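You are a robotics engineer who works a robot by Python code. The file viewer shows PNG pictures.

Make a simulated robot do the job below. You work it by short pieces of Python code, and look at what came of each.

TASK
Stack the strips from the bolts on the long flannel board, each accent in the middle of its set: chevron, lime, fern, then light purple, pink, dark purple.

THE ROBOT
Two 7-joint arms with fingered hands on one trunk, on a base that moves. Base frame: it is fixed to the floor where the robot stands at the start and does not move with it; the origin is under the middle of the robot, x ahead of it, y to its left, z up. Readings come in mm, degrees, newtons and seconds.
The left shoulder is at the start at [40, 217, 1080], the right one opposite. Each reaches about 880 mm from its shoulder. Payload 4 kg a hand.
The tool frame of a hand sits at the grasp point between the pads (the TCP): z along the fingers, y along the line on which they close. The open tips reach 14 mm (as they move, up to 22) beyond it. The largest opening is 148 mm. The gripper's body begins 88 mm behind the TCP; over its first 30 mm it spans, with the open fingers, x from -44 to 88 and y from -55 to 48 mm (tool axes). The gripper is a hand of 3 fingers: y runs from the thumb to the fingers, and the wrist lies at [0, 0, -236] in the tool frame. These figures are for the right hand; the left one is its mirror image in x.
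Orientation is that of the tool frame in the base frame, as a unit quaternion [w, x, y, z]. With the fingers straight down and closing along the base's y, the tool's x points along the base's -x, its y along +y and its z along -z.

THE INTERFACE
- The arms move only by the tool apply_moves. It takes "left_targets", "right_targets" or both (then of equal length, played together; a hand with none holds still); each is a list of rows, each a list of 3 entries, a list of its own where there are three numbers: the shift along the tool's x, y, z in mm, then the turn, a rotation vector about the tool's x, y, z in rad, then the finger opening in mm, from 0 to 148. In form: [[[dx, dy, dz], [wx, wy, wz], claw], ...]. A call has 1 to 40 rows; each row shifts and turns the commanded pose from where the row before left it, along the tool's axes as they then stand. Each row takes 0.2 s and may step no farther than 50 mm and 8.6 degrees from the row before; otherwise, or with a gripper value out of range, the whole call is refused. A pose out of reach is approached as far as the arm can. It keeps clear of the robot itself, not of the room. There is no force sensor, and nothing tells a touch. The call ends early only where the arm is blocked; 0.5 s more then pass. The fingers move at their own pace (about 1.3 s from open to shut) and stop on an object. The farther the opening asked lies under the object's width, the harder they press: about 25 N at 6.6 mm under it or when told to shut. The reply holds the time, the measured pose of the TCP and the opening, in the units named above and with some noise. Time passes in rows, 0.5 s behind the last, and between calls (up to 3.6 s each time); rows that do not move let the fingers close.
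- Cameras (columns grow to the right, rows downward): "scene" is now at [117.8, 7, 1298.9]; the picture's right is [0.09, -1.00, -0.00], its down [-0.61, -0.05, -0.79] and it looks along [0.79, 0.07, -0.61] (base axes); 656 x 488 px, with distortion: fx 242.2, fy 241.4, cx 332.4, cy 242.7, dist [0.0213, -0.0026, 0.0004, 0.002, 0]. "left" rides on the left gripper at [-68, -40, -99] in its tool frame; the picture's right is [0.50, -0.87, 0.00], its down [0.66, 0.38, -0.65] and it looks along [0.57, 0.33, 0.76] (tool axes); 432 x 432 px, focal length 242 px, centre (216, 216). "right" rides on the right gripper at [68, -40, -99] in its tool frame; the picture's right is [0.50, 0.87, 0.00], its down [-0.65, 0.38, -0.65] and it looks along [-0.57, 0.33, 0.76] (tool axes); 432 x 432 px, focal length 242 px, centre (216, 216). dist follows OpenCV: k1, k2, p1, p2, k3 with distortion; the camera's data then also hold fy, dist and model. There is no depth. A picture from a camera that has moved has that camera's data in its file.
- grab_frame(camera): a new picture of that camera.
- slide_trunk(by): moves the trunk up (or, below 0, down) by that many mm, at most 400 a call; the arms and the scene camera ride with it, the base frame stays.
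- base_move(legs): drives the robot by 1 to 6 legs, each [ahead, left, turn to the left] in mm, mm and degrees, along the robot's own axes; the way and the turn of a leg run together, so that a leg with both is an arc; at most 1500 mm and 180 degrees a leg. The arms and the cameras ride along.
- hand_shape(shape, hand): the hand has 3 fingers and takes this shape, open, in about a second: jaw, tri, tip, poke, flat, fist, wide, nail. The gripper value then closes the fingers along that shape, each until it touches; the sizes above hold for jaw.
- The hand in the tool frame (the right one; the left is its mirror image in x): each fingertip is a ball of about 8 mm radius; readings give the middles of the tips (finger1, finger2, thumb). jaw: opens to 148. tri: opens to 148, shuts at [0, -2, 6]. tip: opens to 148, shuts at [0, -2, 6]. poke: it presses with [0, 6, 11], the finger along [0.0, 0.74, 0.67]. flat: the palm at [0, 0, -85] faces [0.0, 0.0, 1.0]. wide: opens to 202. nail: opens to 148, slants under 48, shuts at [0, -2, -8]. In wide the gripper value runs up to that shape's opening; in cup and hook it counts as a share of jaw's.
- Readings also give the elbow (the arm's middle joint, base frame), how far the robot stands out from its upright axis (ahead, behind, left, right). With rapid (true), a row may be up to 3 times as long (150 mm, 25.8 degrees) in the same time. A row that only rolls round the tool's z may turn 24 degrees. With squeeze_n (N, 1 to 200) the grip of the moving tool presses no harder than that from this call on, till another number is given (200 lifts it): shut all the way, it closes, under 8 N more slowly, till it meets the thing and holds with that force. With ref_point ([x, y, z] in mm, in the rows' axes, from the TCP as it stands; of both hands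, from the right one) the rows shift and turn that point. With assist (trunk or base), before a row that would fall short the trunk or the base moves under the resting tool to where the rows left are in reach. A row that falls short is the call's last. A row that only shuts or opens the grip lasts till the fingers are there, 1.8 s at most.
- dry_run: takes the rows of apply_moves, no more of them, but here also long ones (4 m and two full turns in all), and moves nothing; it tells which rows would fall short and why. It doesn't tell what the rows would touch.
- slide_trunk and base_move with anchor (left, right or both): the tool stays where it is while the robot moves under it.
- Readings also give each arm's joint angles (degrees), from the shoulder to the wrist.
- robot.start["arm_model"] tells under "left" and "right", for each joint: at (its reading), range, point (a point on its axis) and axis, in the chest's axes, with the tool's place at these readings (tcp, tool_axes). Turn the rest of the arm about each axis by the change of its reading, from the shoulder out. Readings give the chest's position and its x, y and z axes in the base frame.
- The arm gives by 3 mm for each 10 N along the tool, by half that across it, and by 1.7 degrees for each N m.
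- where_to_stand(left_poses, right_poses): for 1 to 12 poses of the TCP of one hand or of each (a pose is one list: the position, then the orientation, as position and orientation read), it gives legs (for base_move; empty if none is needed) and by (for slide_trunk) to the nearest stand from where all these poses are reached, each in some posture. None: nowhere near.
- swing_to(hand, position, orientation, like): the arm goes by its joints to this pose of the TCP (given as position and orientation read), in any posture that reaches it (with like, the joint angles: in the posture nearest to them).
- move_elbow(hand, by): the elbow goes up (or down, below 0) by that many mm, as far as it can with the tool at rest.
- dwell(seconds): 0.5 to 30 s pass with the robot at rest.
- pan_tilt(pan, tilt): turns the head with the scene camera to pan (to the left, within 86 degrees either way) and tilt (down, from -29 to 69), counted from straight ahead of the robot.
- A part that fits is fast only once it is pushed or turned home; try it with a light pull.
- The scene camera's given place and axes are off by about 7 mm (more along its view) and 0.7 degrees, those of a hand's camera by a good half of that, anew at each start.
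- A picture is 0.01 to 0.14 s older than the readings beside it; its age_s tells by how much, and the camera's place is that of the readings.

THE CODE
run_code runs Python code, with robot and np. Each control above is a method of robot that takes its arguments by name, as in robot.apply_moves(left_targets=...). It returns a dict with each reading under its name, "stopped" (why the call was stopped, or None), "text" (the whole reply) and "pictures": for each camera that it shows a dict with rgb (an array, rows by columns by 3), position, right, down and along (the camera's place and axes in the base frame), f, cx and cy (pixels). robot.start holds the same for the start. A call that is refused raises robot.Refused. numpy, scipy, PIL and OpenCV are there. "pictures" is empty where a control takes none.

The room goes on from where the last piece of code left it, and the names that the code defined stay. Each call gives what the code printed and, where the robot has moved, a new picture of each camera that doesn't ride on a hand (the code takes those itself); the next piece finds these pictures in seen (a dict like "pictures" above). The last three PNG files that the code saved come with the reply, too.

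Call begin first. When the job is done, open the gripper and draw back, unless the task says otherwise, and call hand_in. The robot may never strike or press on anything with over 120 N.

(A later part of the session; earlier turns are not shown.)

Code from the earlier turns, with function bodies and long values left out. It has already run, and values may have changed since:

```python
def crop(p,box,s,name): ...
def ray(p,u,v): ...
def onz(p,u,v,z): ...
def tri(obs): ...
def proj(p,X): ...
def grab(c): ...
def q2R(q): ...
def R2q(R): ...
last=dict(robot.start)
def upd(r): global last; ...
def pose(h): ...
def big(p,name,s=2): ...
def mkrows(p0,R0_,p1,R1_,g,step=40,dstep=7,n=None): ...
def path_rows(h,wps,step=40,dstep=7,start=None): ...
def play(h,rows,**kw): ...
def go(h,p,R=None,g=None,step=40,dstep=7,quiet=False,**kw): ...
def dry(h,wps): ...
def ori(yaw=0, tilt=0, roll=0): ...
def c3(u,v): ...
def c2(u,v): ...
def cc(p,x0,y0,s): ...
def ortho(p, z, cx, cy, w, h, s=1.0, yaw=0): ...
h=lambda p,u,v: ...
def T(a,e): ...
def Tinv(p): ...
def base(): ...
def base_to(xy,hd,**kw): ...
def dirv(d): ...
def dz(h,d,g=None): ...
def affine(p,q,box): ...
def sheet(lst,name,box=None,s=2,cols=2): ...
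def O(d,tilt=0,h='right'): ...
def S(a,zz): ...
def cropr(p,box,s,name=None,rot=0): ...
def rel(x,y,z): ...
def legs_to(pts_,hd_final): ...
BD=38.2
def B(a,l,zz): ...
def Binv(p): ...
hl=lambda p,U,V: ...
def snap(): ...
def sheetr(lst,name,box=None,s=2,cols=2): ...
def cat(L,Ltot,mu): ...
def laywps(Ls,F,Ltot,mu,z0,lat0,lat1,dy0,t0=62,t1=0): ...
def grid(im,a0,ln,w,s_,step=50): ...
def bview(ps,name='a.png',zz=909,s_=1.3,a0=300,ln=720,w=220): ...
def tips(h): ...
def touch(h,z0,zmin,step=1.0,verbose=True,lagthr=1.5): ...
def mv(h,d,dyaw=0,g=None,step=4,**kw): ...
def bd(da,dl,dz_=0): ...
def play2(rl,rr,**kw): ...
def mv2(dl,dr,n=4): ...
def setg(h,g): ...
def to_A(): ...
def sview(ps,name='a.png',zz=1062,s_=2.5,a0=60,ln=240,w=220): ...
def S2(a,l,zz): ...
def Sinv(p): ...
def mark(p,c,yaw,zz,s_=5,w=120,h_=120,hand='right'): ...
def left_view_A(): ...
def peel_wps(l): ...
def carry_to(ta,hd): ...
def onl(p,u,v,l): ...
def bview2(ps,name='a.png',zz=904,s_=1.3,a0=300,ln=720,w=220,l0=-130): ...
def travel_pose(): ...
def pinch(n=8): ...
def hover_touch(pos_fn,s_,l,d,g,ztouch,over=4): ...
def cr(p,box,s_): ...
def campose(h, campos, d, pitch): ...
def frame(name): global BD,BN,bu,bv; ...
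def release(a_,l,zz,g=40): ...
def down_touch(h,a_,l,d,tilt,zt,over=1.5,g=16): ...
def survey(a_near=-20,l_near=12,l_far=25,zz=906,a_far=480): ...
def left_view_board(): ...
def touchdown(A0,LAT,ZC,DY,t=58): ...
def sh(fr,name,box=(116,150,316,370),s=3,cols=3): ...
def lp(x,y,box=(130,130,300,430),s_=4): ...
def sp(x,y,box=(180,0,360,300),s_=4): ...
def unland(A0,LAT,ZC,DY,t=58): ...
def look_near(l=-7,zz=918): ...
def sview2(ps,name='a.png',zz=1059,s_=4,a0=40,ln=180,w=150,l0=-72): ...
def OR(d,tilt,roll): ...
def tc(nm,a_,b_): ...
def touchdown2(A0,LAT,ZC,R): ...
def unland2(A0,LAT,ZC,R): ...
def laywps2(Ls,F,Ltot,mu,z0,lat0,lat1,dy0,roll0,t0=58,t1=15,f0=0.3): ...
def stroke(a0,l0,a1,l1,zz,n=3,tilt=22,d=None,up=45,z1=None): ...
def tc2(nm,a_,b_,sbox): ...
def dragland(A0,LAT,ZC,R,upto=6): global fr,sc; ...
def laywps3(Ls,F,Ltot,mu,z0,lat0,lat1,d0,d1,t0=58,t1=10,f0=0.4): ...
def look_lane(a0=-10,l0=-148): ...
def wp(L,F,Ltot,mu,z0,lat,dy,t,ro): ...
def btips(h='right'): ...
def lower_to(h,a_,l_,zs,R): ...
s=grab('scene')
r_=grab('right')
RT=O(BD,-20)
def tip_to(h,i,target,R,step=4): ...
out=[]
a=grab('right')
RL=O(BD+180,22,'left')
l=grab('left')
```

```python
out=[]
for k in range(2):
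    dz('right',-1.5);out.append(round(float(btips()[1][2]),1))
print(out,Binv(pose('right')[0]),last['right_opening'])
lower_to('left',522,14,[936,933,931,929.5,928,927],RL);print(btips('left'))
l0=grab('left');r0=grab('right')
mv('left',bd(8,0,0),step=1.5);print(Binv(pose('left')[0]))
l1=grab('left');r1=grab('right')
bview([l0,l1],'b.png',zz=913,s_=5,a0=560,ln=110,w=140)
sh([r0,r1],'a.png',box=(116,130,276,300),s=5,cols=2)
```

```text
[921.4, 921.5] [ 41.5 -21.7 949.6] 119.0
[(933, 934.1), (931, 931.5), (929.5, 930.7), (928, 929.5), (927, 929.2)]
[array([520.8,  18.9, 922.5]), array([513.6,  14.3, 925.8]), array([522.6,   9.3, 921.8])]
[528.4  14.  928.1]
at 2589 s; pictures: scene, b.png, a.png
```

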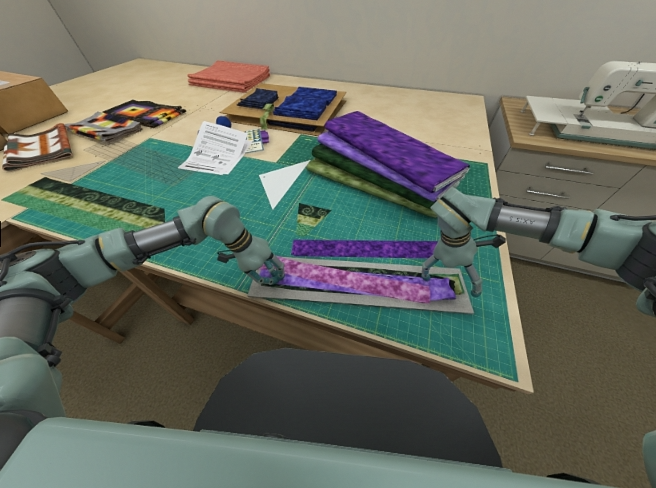

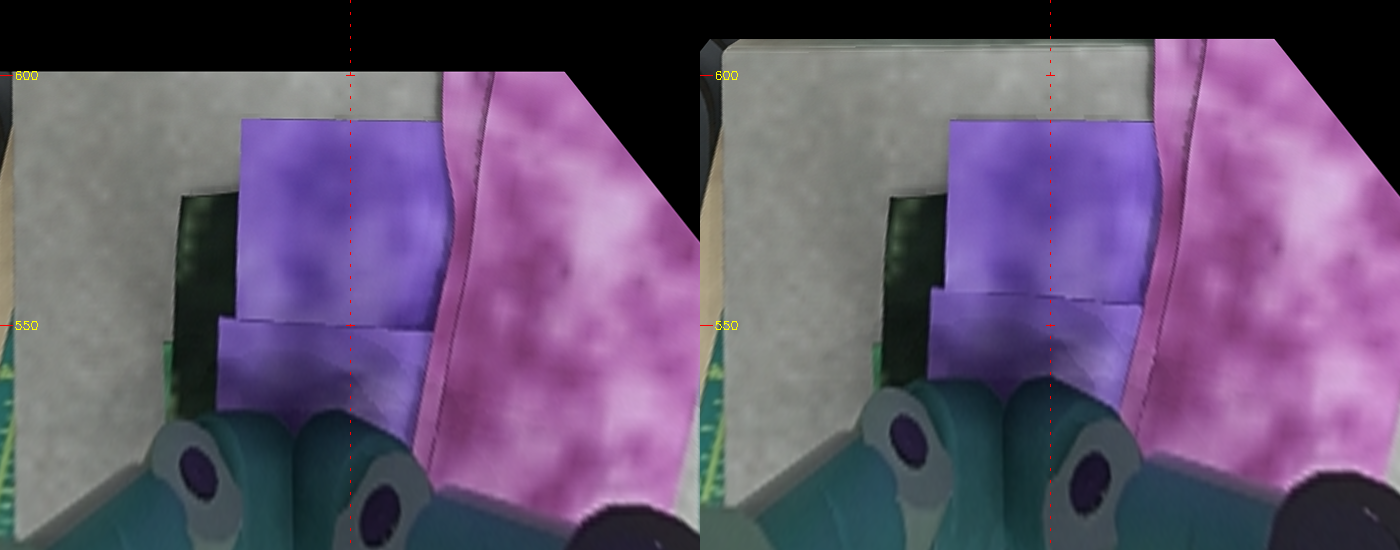

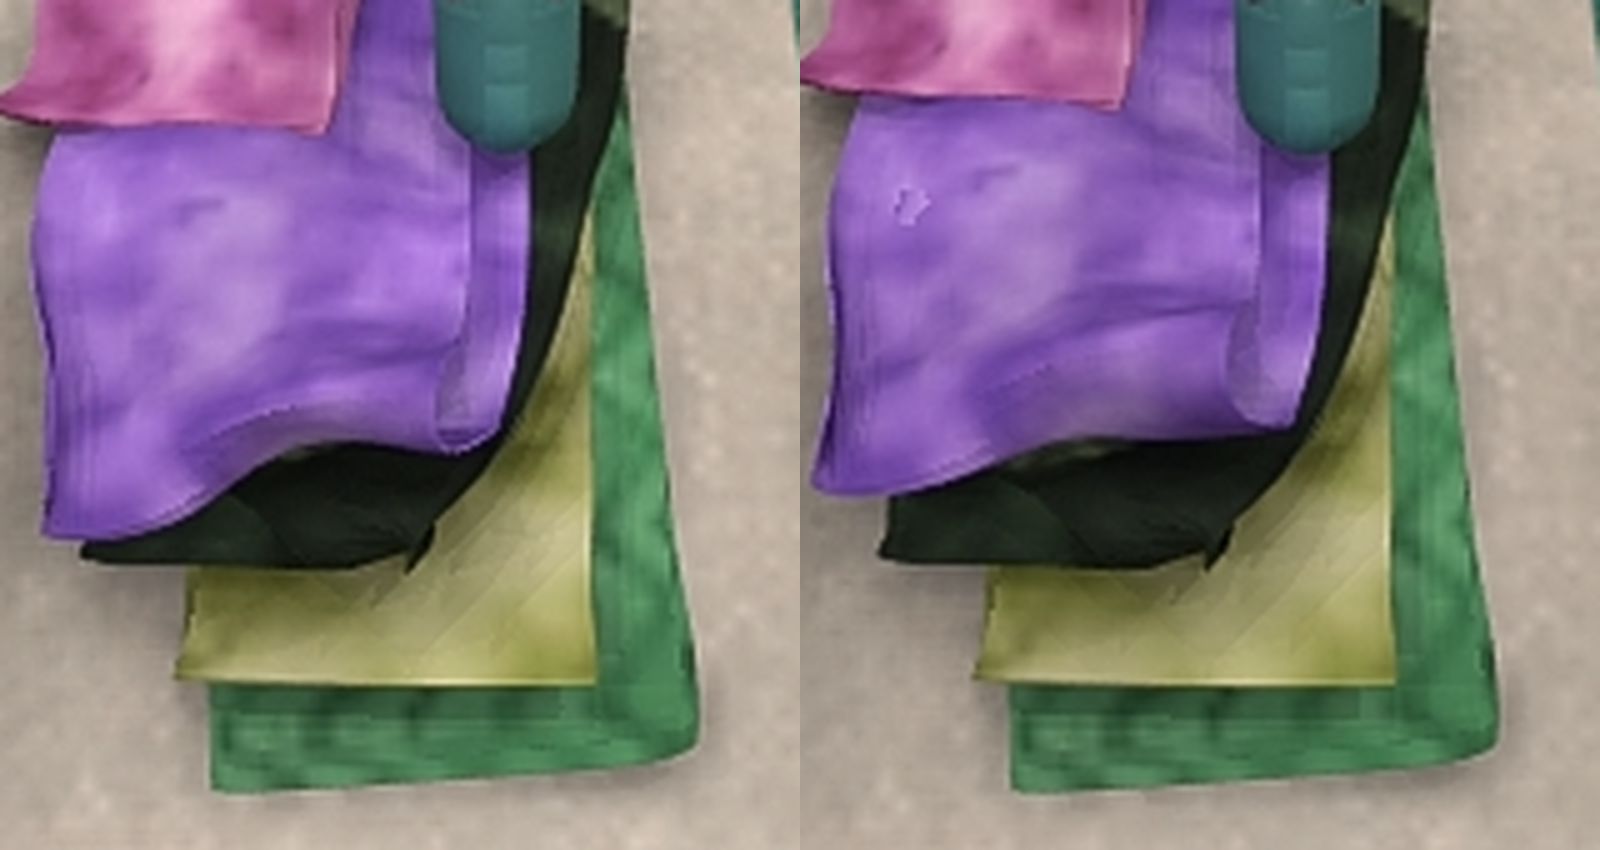

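```python
ls=[];rs=[]
for k in range(2):
    mv('left',bd(8,-0.5,-0.2),step=1.5);print(Binv(pose('left')[0]))
    ls.append(grab('left'));rs.append(grab('right'))
bview(ls,'b.png',zz=913,s_=5,a0=570,ln=100,w=140)
sh(rs,'a.png',box=(116,110,276,280),s=5,cols=2)
```

```text
[535.6  13.1 928.5]
[544.5  12.7 928.1]
at 2592 s; pictures: scene, b.png, a.png
```

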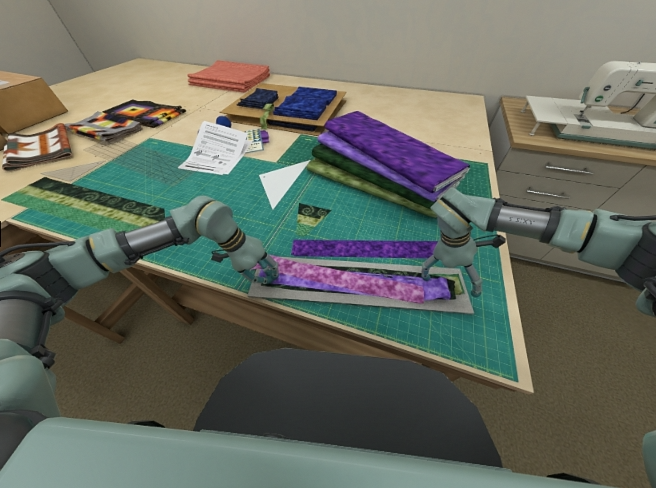

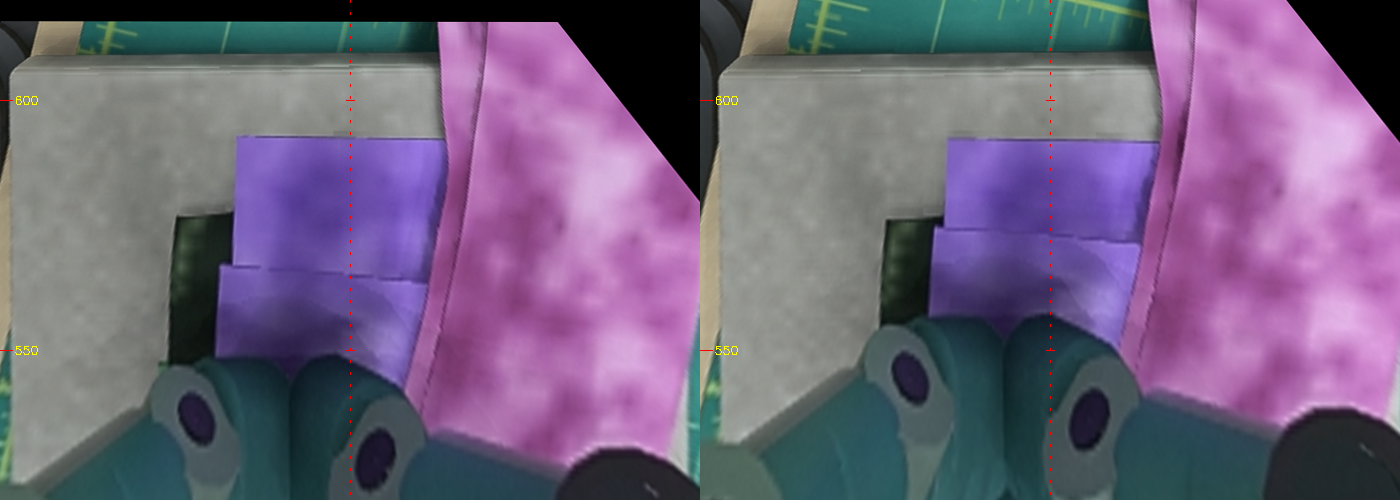

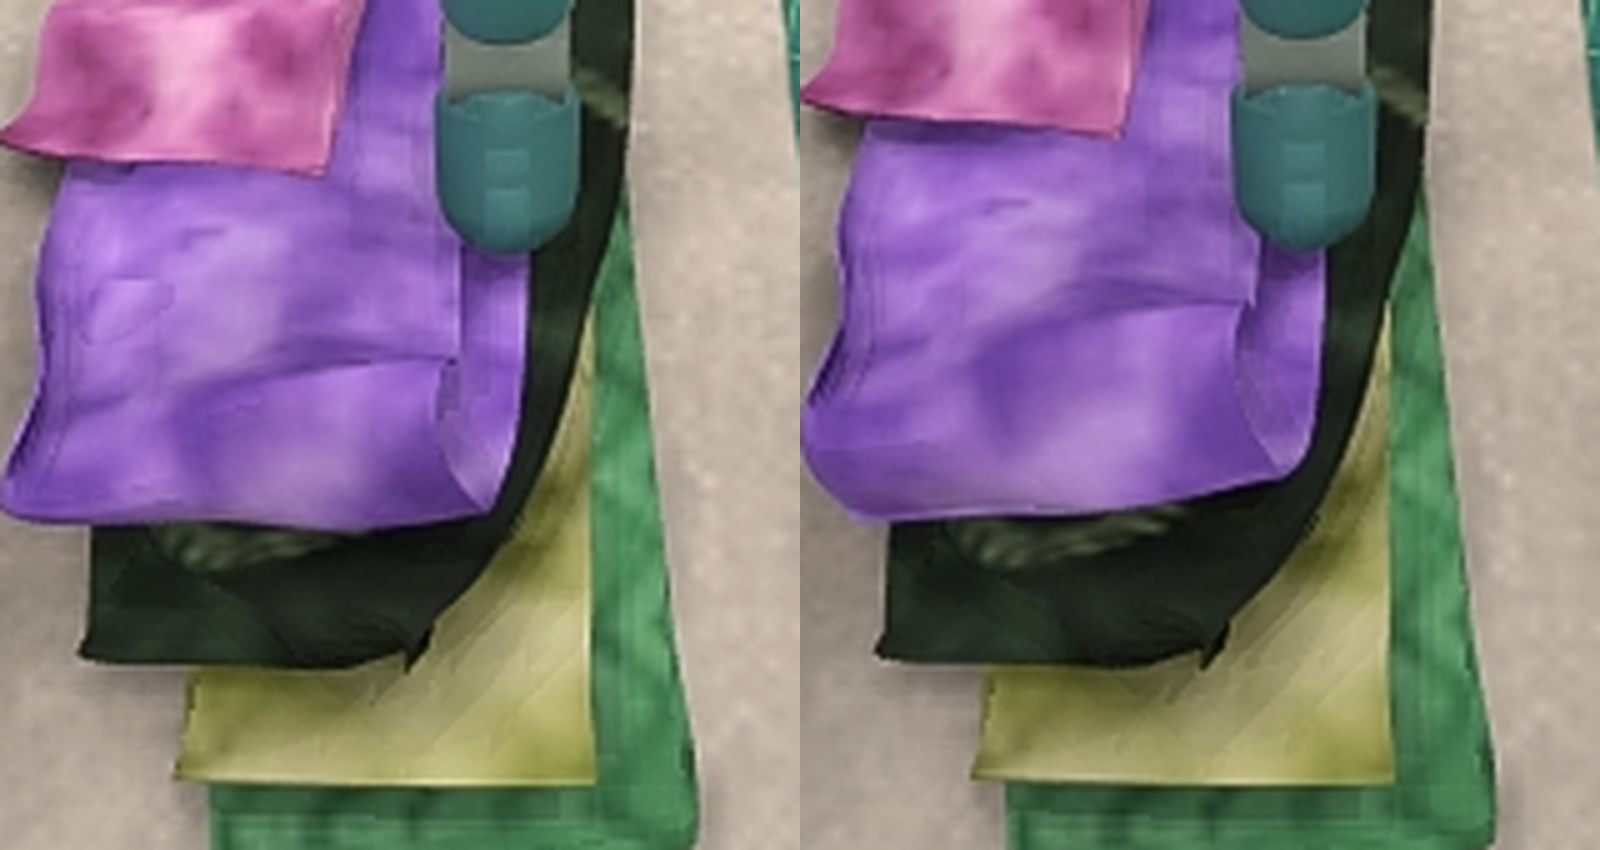

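```python
ls=[];rs=[]
for k in range(2):
    mv('left',bd(7,-1,-0.3),step=1.5);print(Binv(pose('left')[0]))
    ls.append(grab('left'));rs.append(grab('right'))
bview(ls,'b.png',zz=913,s_=5,a0=580,ln=100,w=140)
sh(rs,'a.png',box=(106,100,276,270),s=5,cols=2)
```

```text
[550.8  11.3 927.8]
[557.7  11.  927.6]
at 2595 s; pictures: scene, b.png, a.png
```

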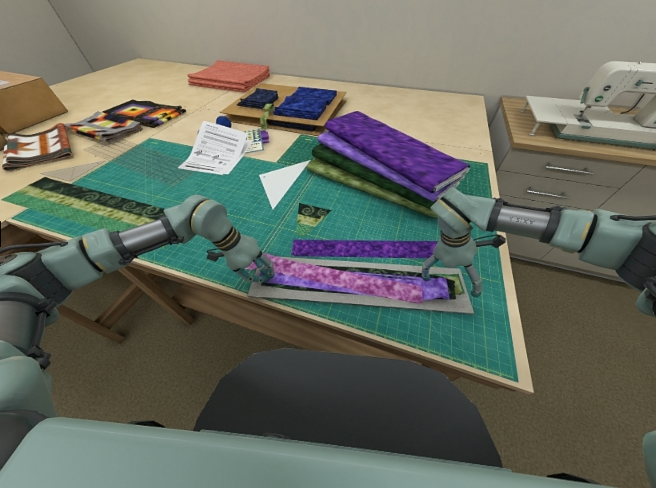

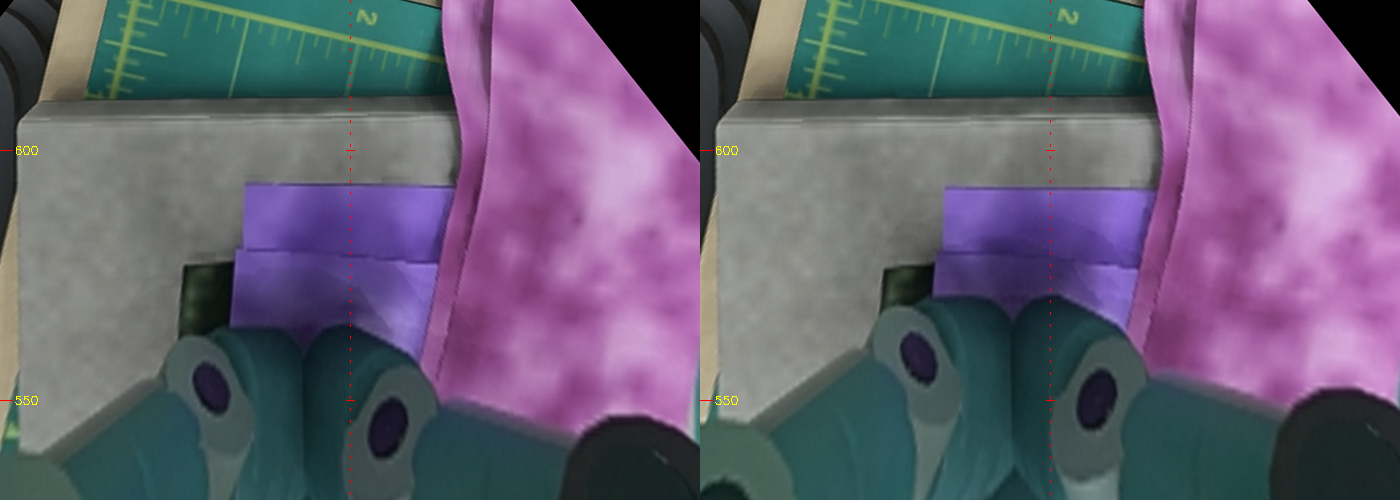

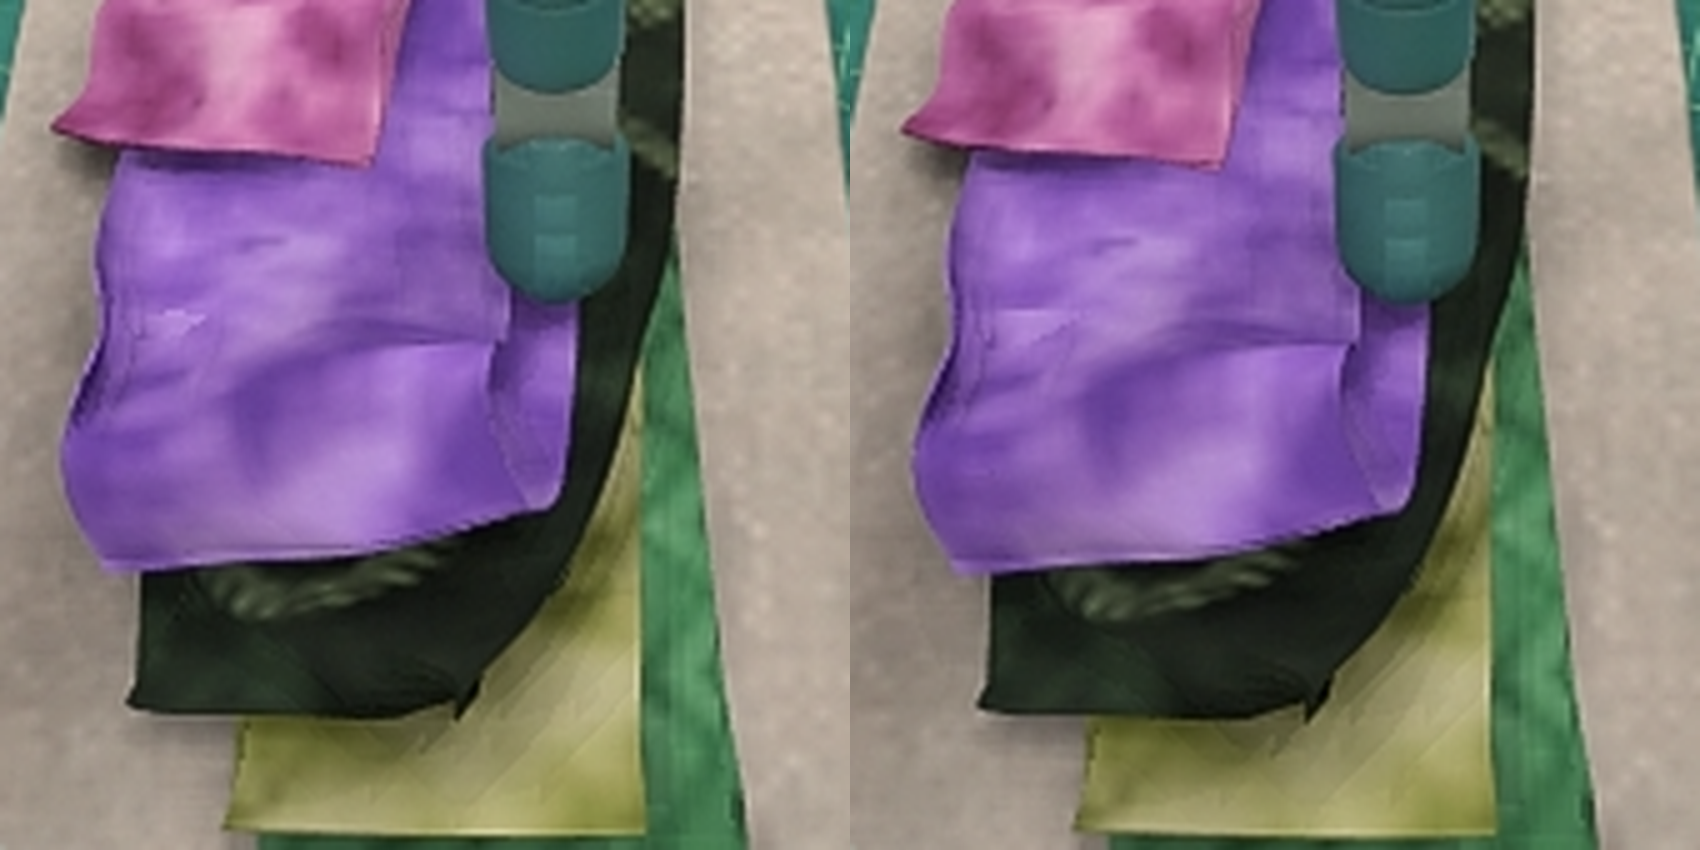

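```python
ls=[];rs=[]
dz('left',-1.5)
for k in range(2):
    mv('left',bd(5,0,-0.2),step=1.5);print(Binv(pose('left')[0]))
    ls.append(grab('left'));rs.append(grab('right'))
bview(ls,'b.png',zz=913,s_=5,a0=580,ln=100,w=140)
sh(rs,'a.png',box=(106,100,276,270),s=5,cols=2)
```

```text
[563.2  10.2 926.6]
[567.7  11.2 925.9]
at 2598 s; pictures: scene, b.png, a.png
```

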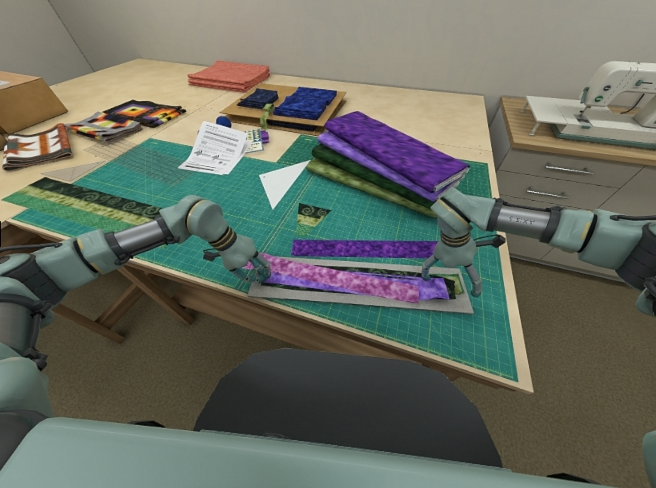

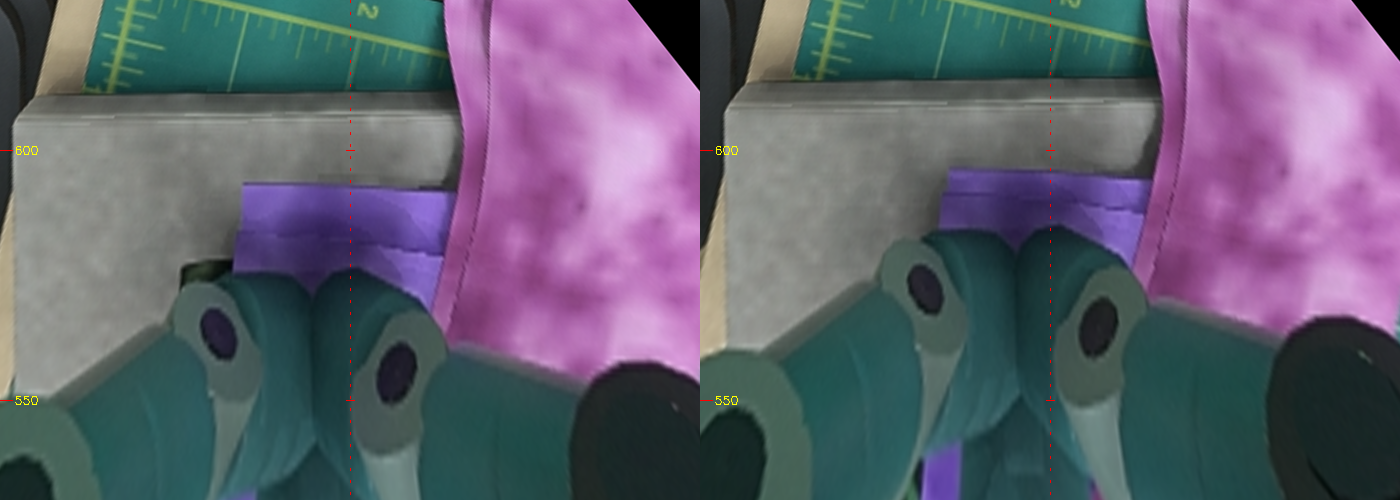

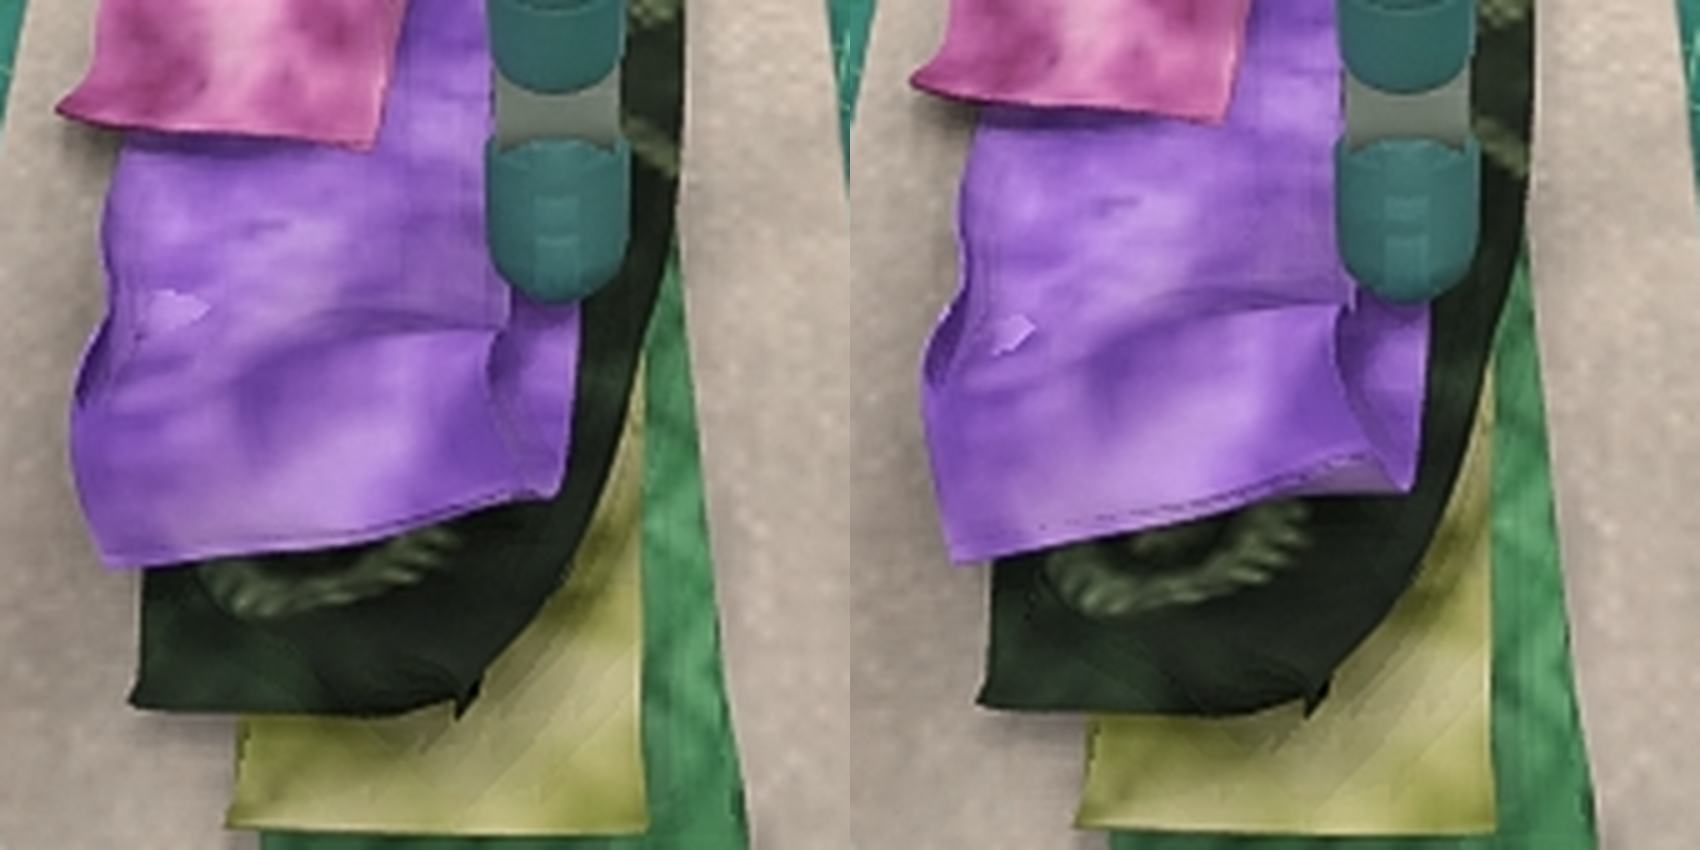

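```python
mv('left',[0,0,40],step=4)
mv('right',[0,0,30],step=4)
go('right',B(0,-2,1000),O(BD,15),g=95,quiet=True)
go('right',B(0,-2,972),O(BD,20),g=95,step=12,quiet=True);a=grab('right')
go('right',B(35,-2,990),O(BD,0),quiet=True);b=grab('right')
sh([a,b],'a.png',box=(116,130,316,330),s=4,cols=2)
bview([a,b],'b.png',zz=918,s_=4,a0=80,ln=200,w=150)
def side_view(a_=55,name='c.png'):
    play('right',path_rows('right',[(B(a_-50,40,1020),O(BD-40,20),148),(B(a_,70,985),O(BD-78,33),148)]))
    p=grab('right');sh([p],name,box=(106,200,326,320),s=7,cols=1)
    play('right',path_rows('right',[(B(a_-50,40,1020),O(BD-40,22),120),(B(0,-2,1010),O(BD,20),95)]))
    return p
c=side_view()
```

```text
at 2612 s; pictures: scene, a.png, b.png, c.png
```

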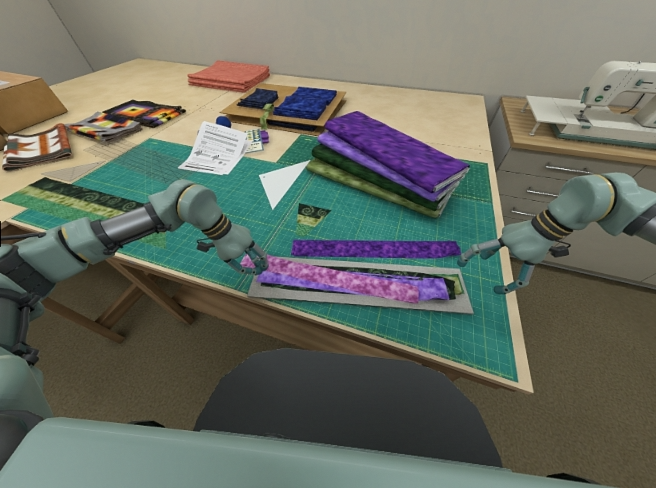

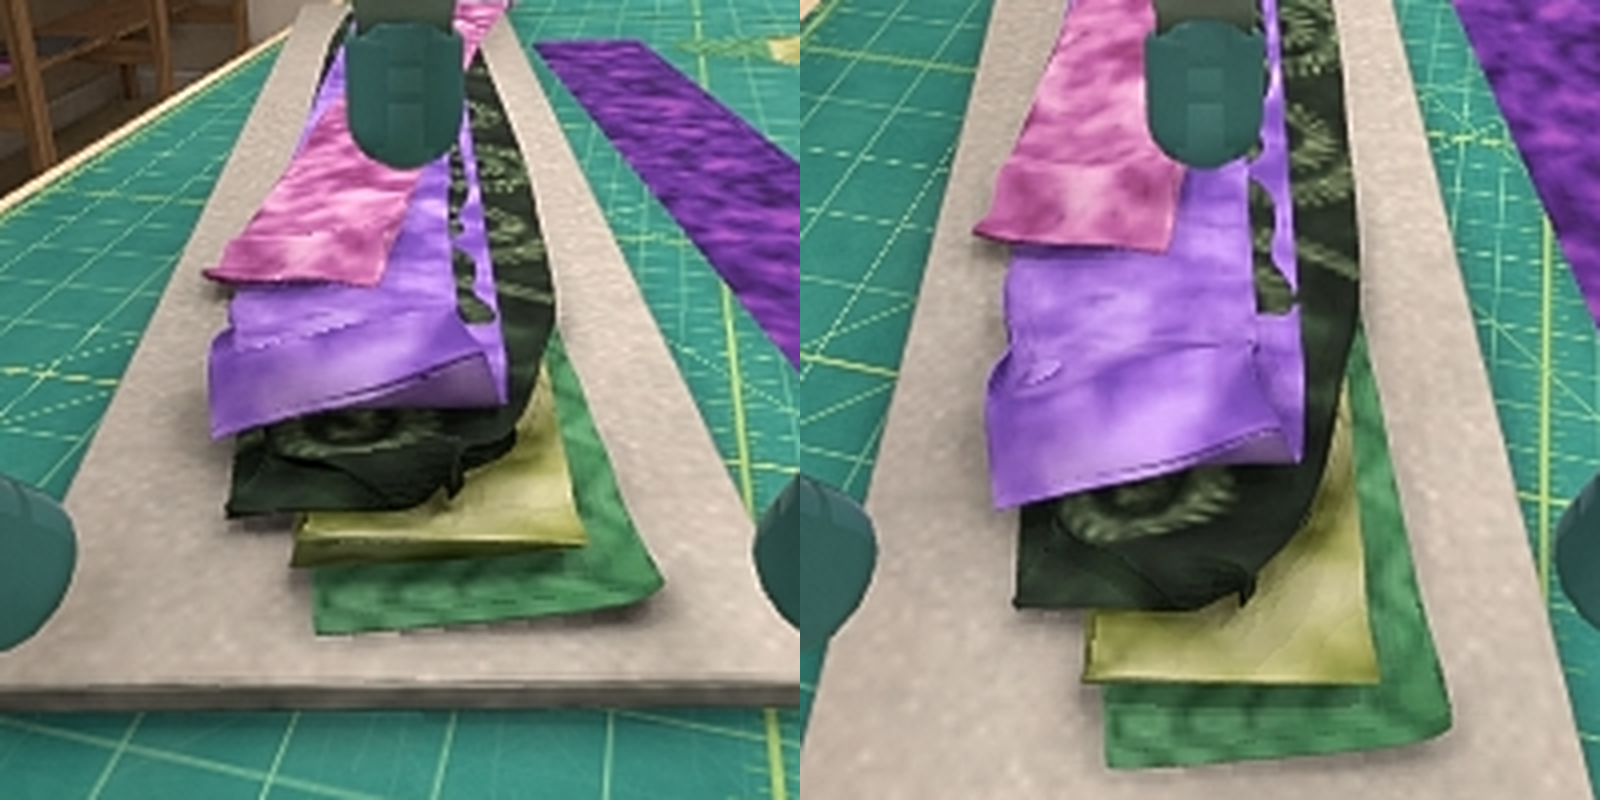

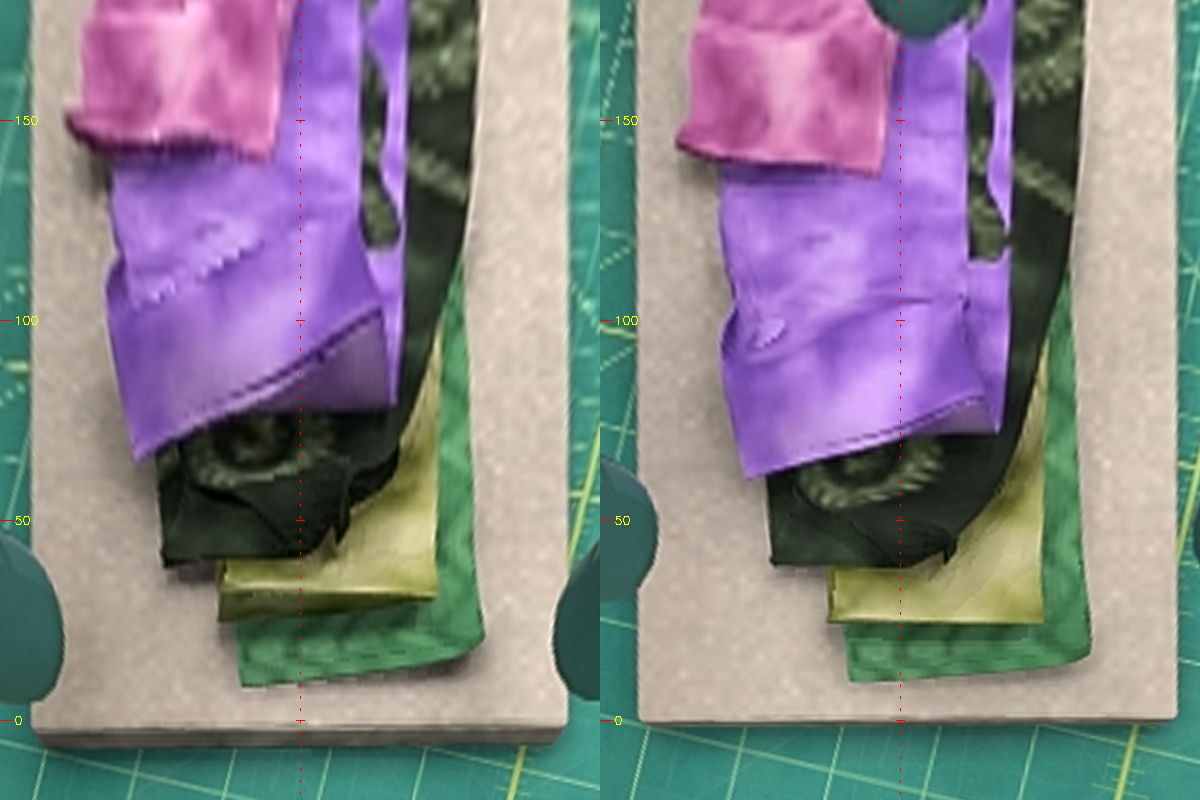

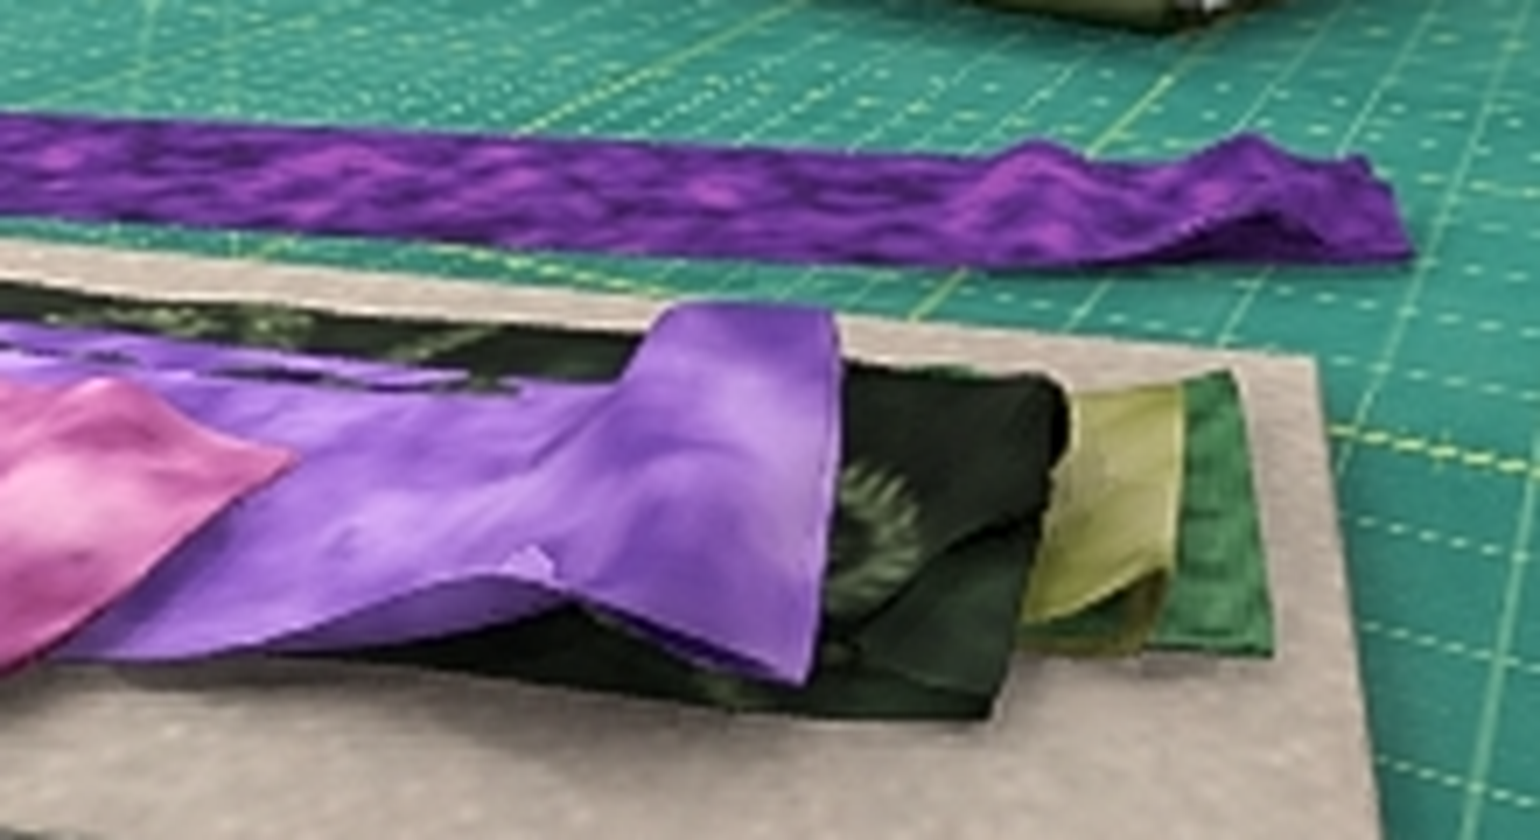

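```python
def bright(f,g=0.55): 
    d=dict(f);d['rgb']=(255*(f['rgb']/255.)**g).astype(np.uint8);return d
ps=[]
go('right',B(35,-5,965),O(BD,28),g=120,step=12,quiet=True);setg('right',120);ps.append(grab('right'))
go('right',B(45,-15,970),O(BD+40,25),step=12,quiet=True);ps.append(grab('right'))
go('right',B(35,-5,1000),O(BD,15),step=12,quiet=True)
sh([bright(p) for p in ps],'a.png',box=(136,190,296,330),s=6,cols=2)
```

```text
at 2617 s; pictures: scene, a.png
```

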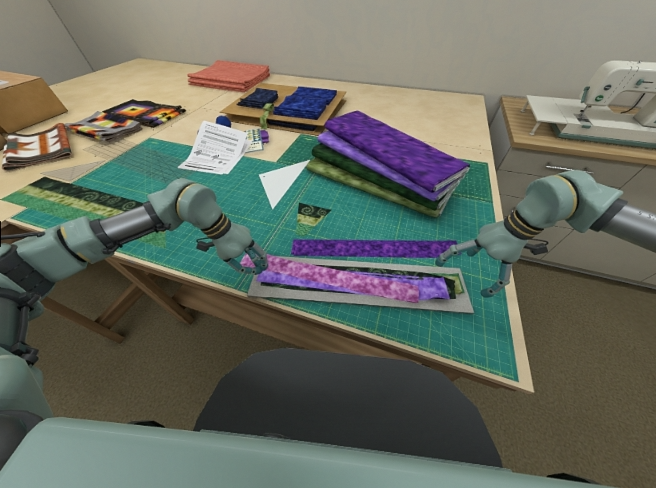

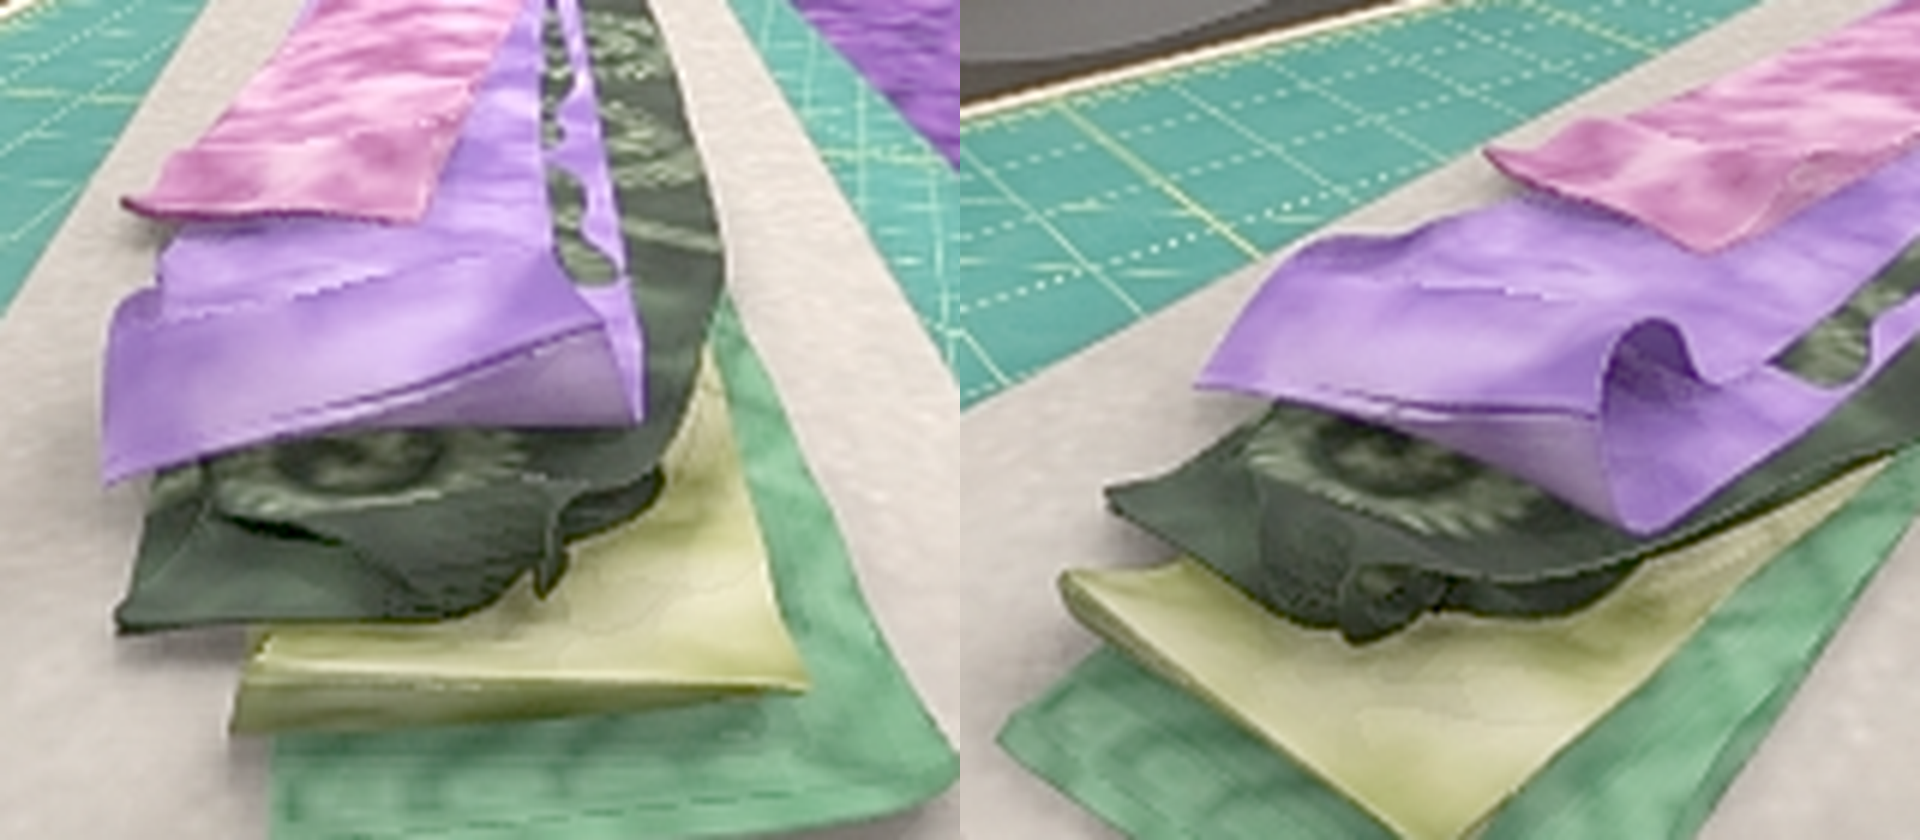

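```python
R=O(BD,26)
go('right',B(30,2,985),R,quiet=True);setg('right',14)
go('right',B(47,2,950),R,step=6,quiet=True);print(btips())
fr=[grab('right')]
lower_to('right',47,2,[938,935,933,931.5,930],R);print(btips());fr.append(grab('right'))
setg('right',30);print(btips());fr.append(grab('right'))
setg('right',44);print(btips());fr.append(grab('right'))
sh([bright(f) for f in fr],'a.png',box=(116,170,316,330),s=4,cols=2)
```

```text
[array([ 42.8,  12.6, 940.9]), array([ 62.8,  -0.6, 950.4]), array([ 43.5, -12.7, 940.9])]
[(935, 935.2), (933, 933.8), (931.5, 932.3), (930, 932.1)]
[array([ 43.9,  15. , 923.3]), array([ 63.9,   1.8, 932.8]), array([ 44.4,  -9.7, 923.9])]
[array([ 44.1,  14.1, 924.7]), array([ 58.6,   3.2, 933.1]), array([ 40. , -14.7, 923.1])]
[array([ 37.2,  29.5, 921.2]), array([ 76.9,   2.2, 939.8]), array([ 37.2, -22.6, 921.5])]
at 2629 s; pictures: scene, a.png
```

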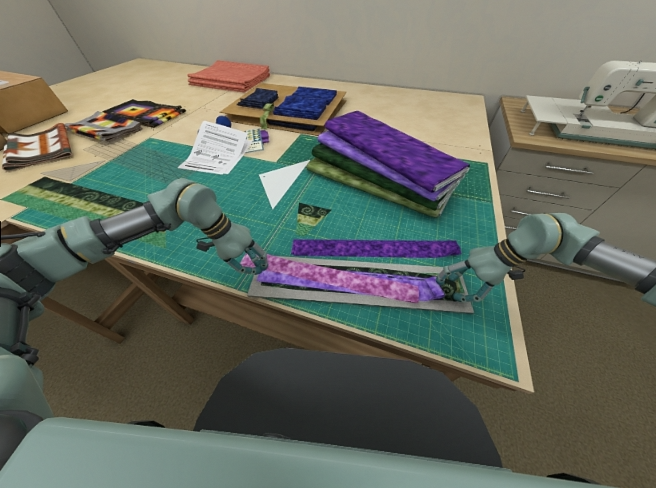

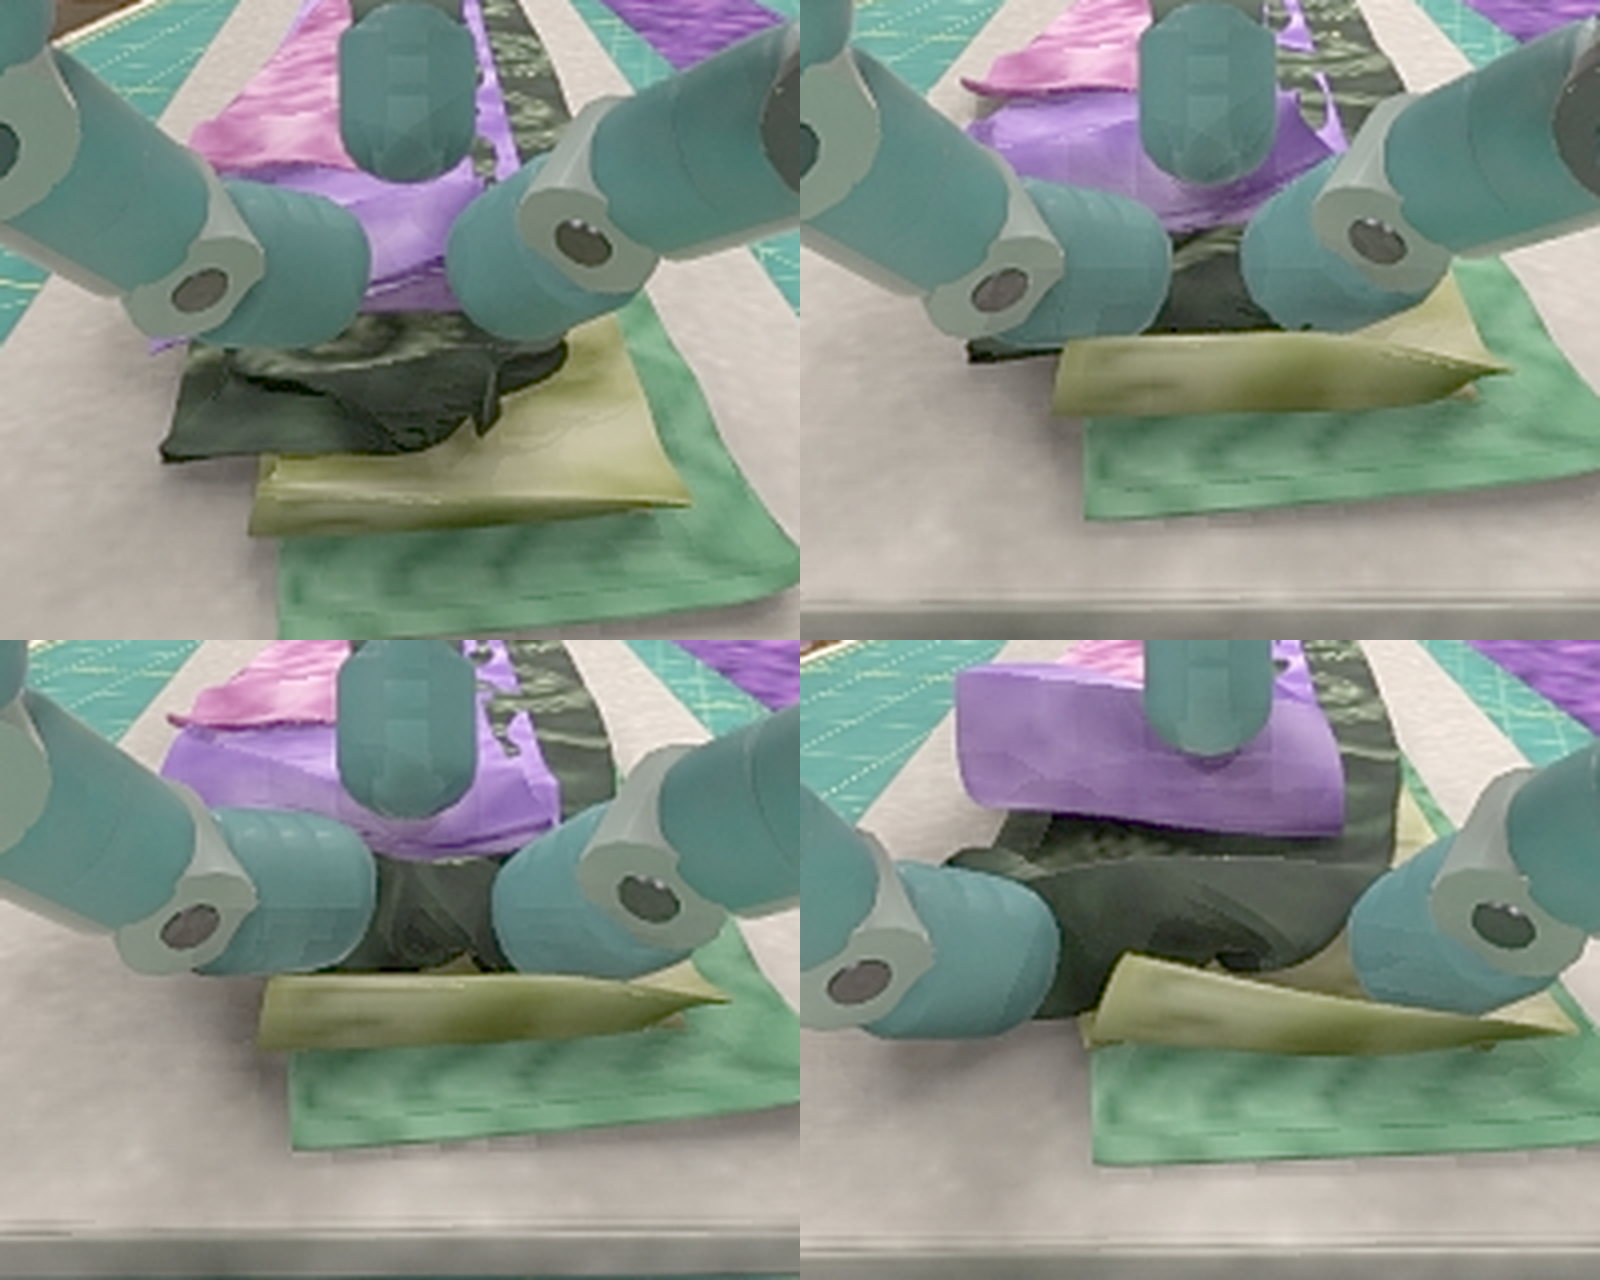

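```python
mv('right',bd(-2,0,6),step=2)
mv('right',bd(-22,0,14),step=3)
def look2(a_=0,zz=918,l_=-2):
    go('right',B(a_-10,l_,985),O(BD,20),step=12,quiet=True)
    go('right',B(a_,l_,975),O(BD,20),g=95,step=12,quiet=True);setg('right',95);a=grab('right')
    go('right',B(a_+35,l_,992),O(BD,0),quiet=True);b=grab('right')
    sh([bright(a,.75),bright(b,.75)],'a.png',box=(116,130,316,330),s=4,cols=2)
    bview([bright(a,.75),bright(b,.75)],'b.png',zz=zz,s_=4,a0=80,ln=200,w=150)
    return a,b
a,b=look2()
```

```text
at 2636 s; pictures: scene, a.png, b.png
```

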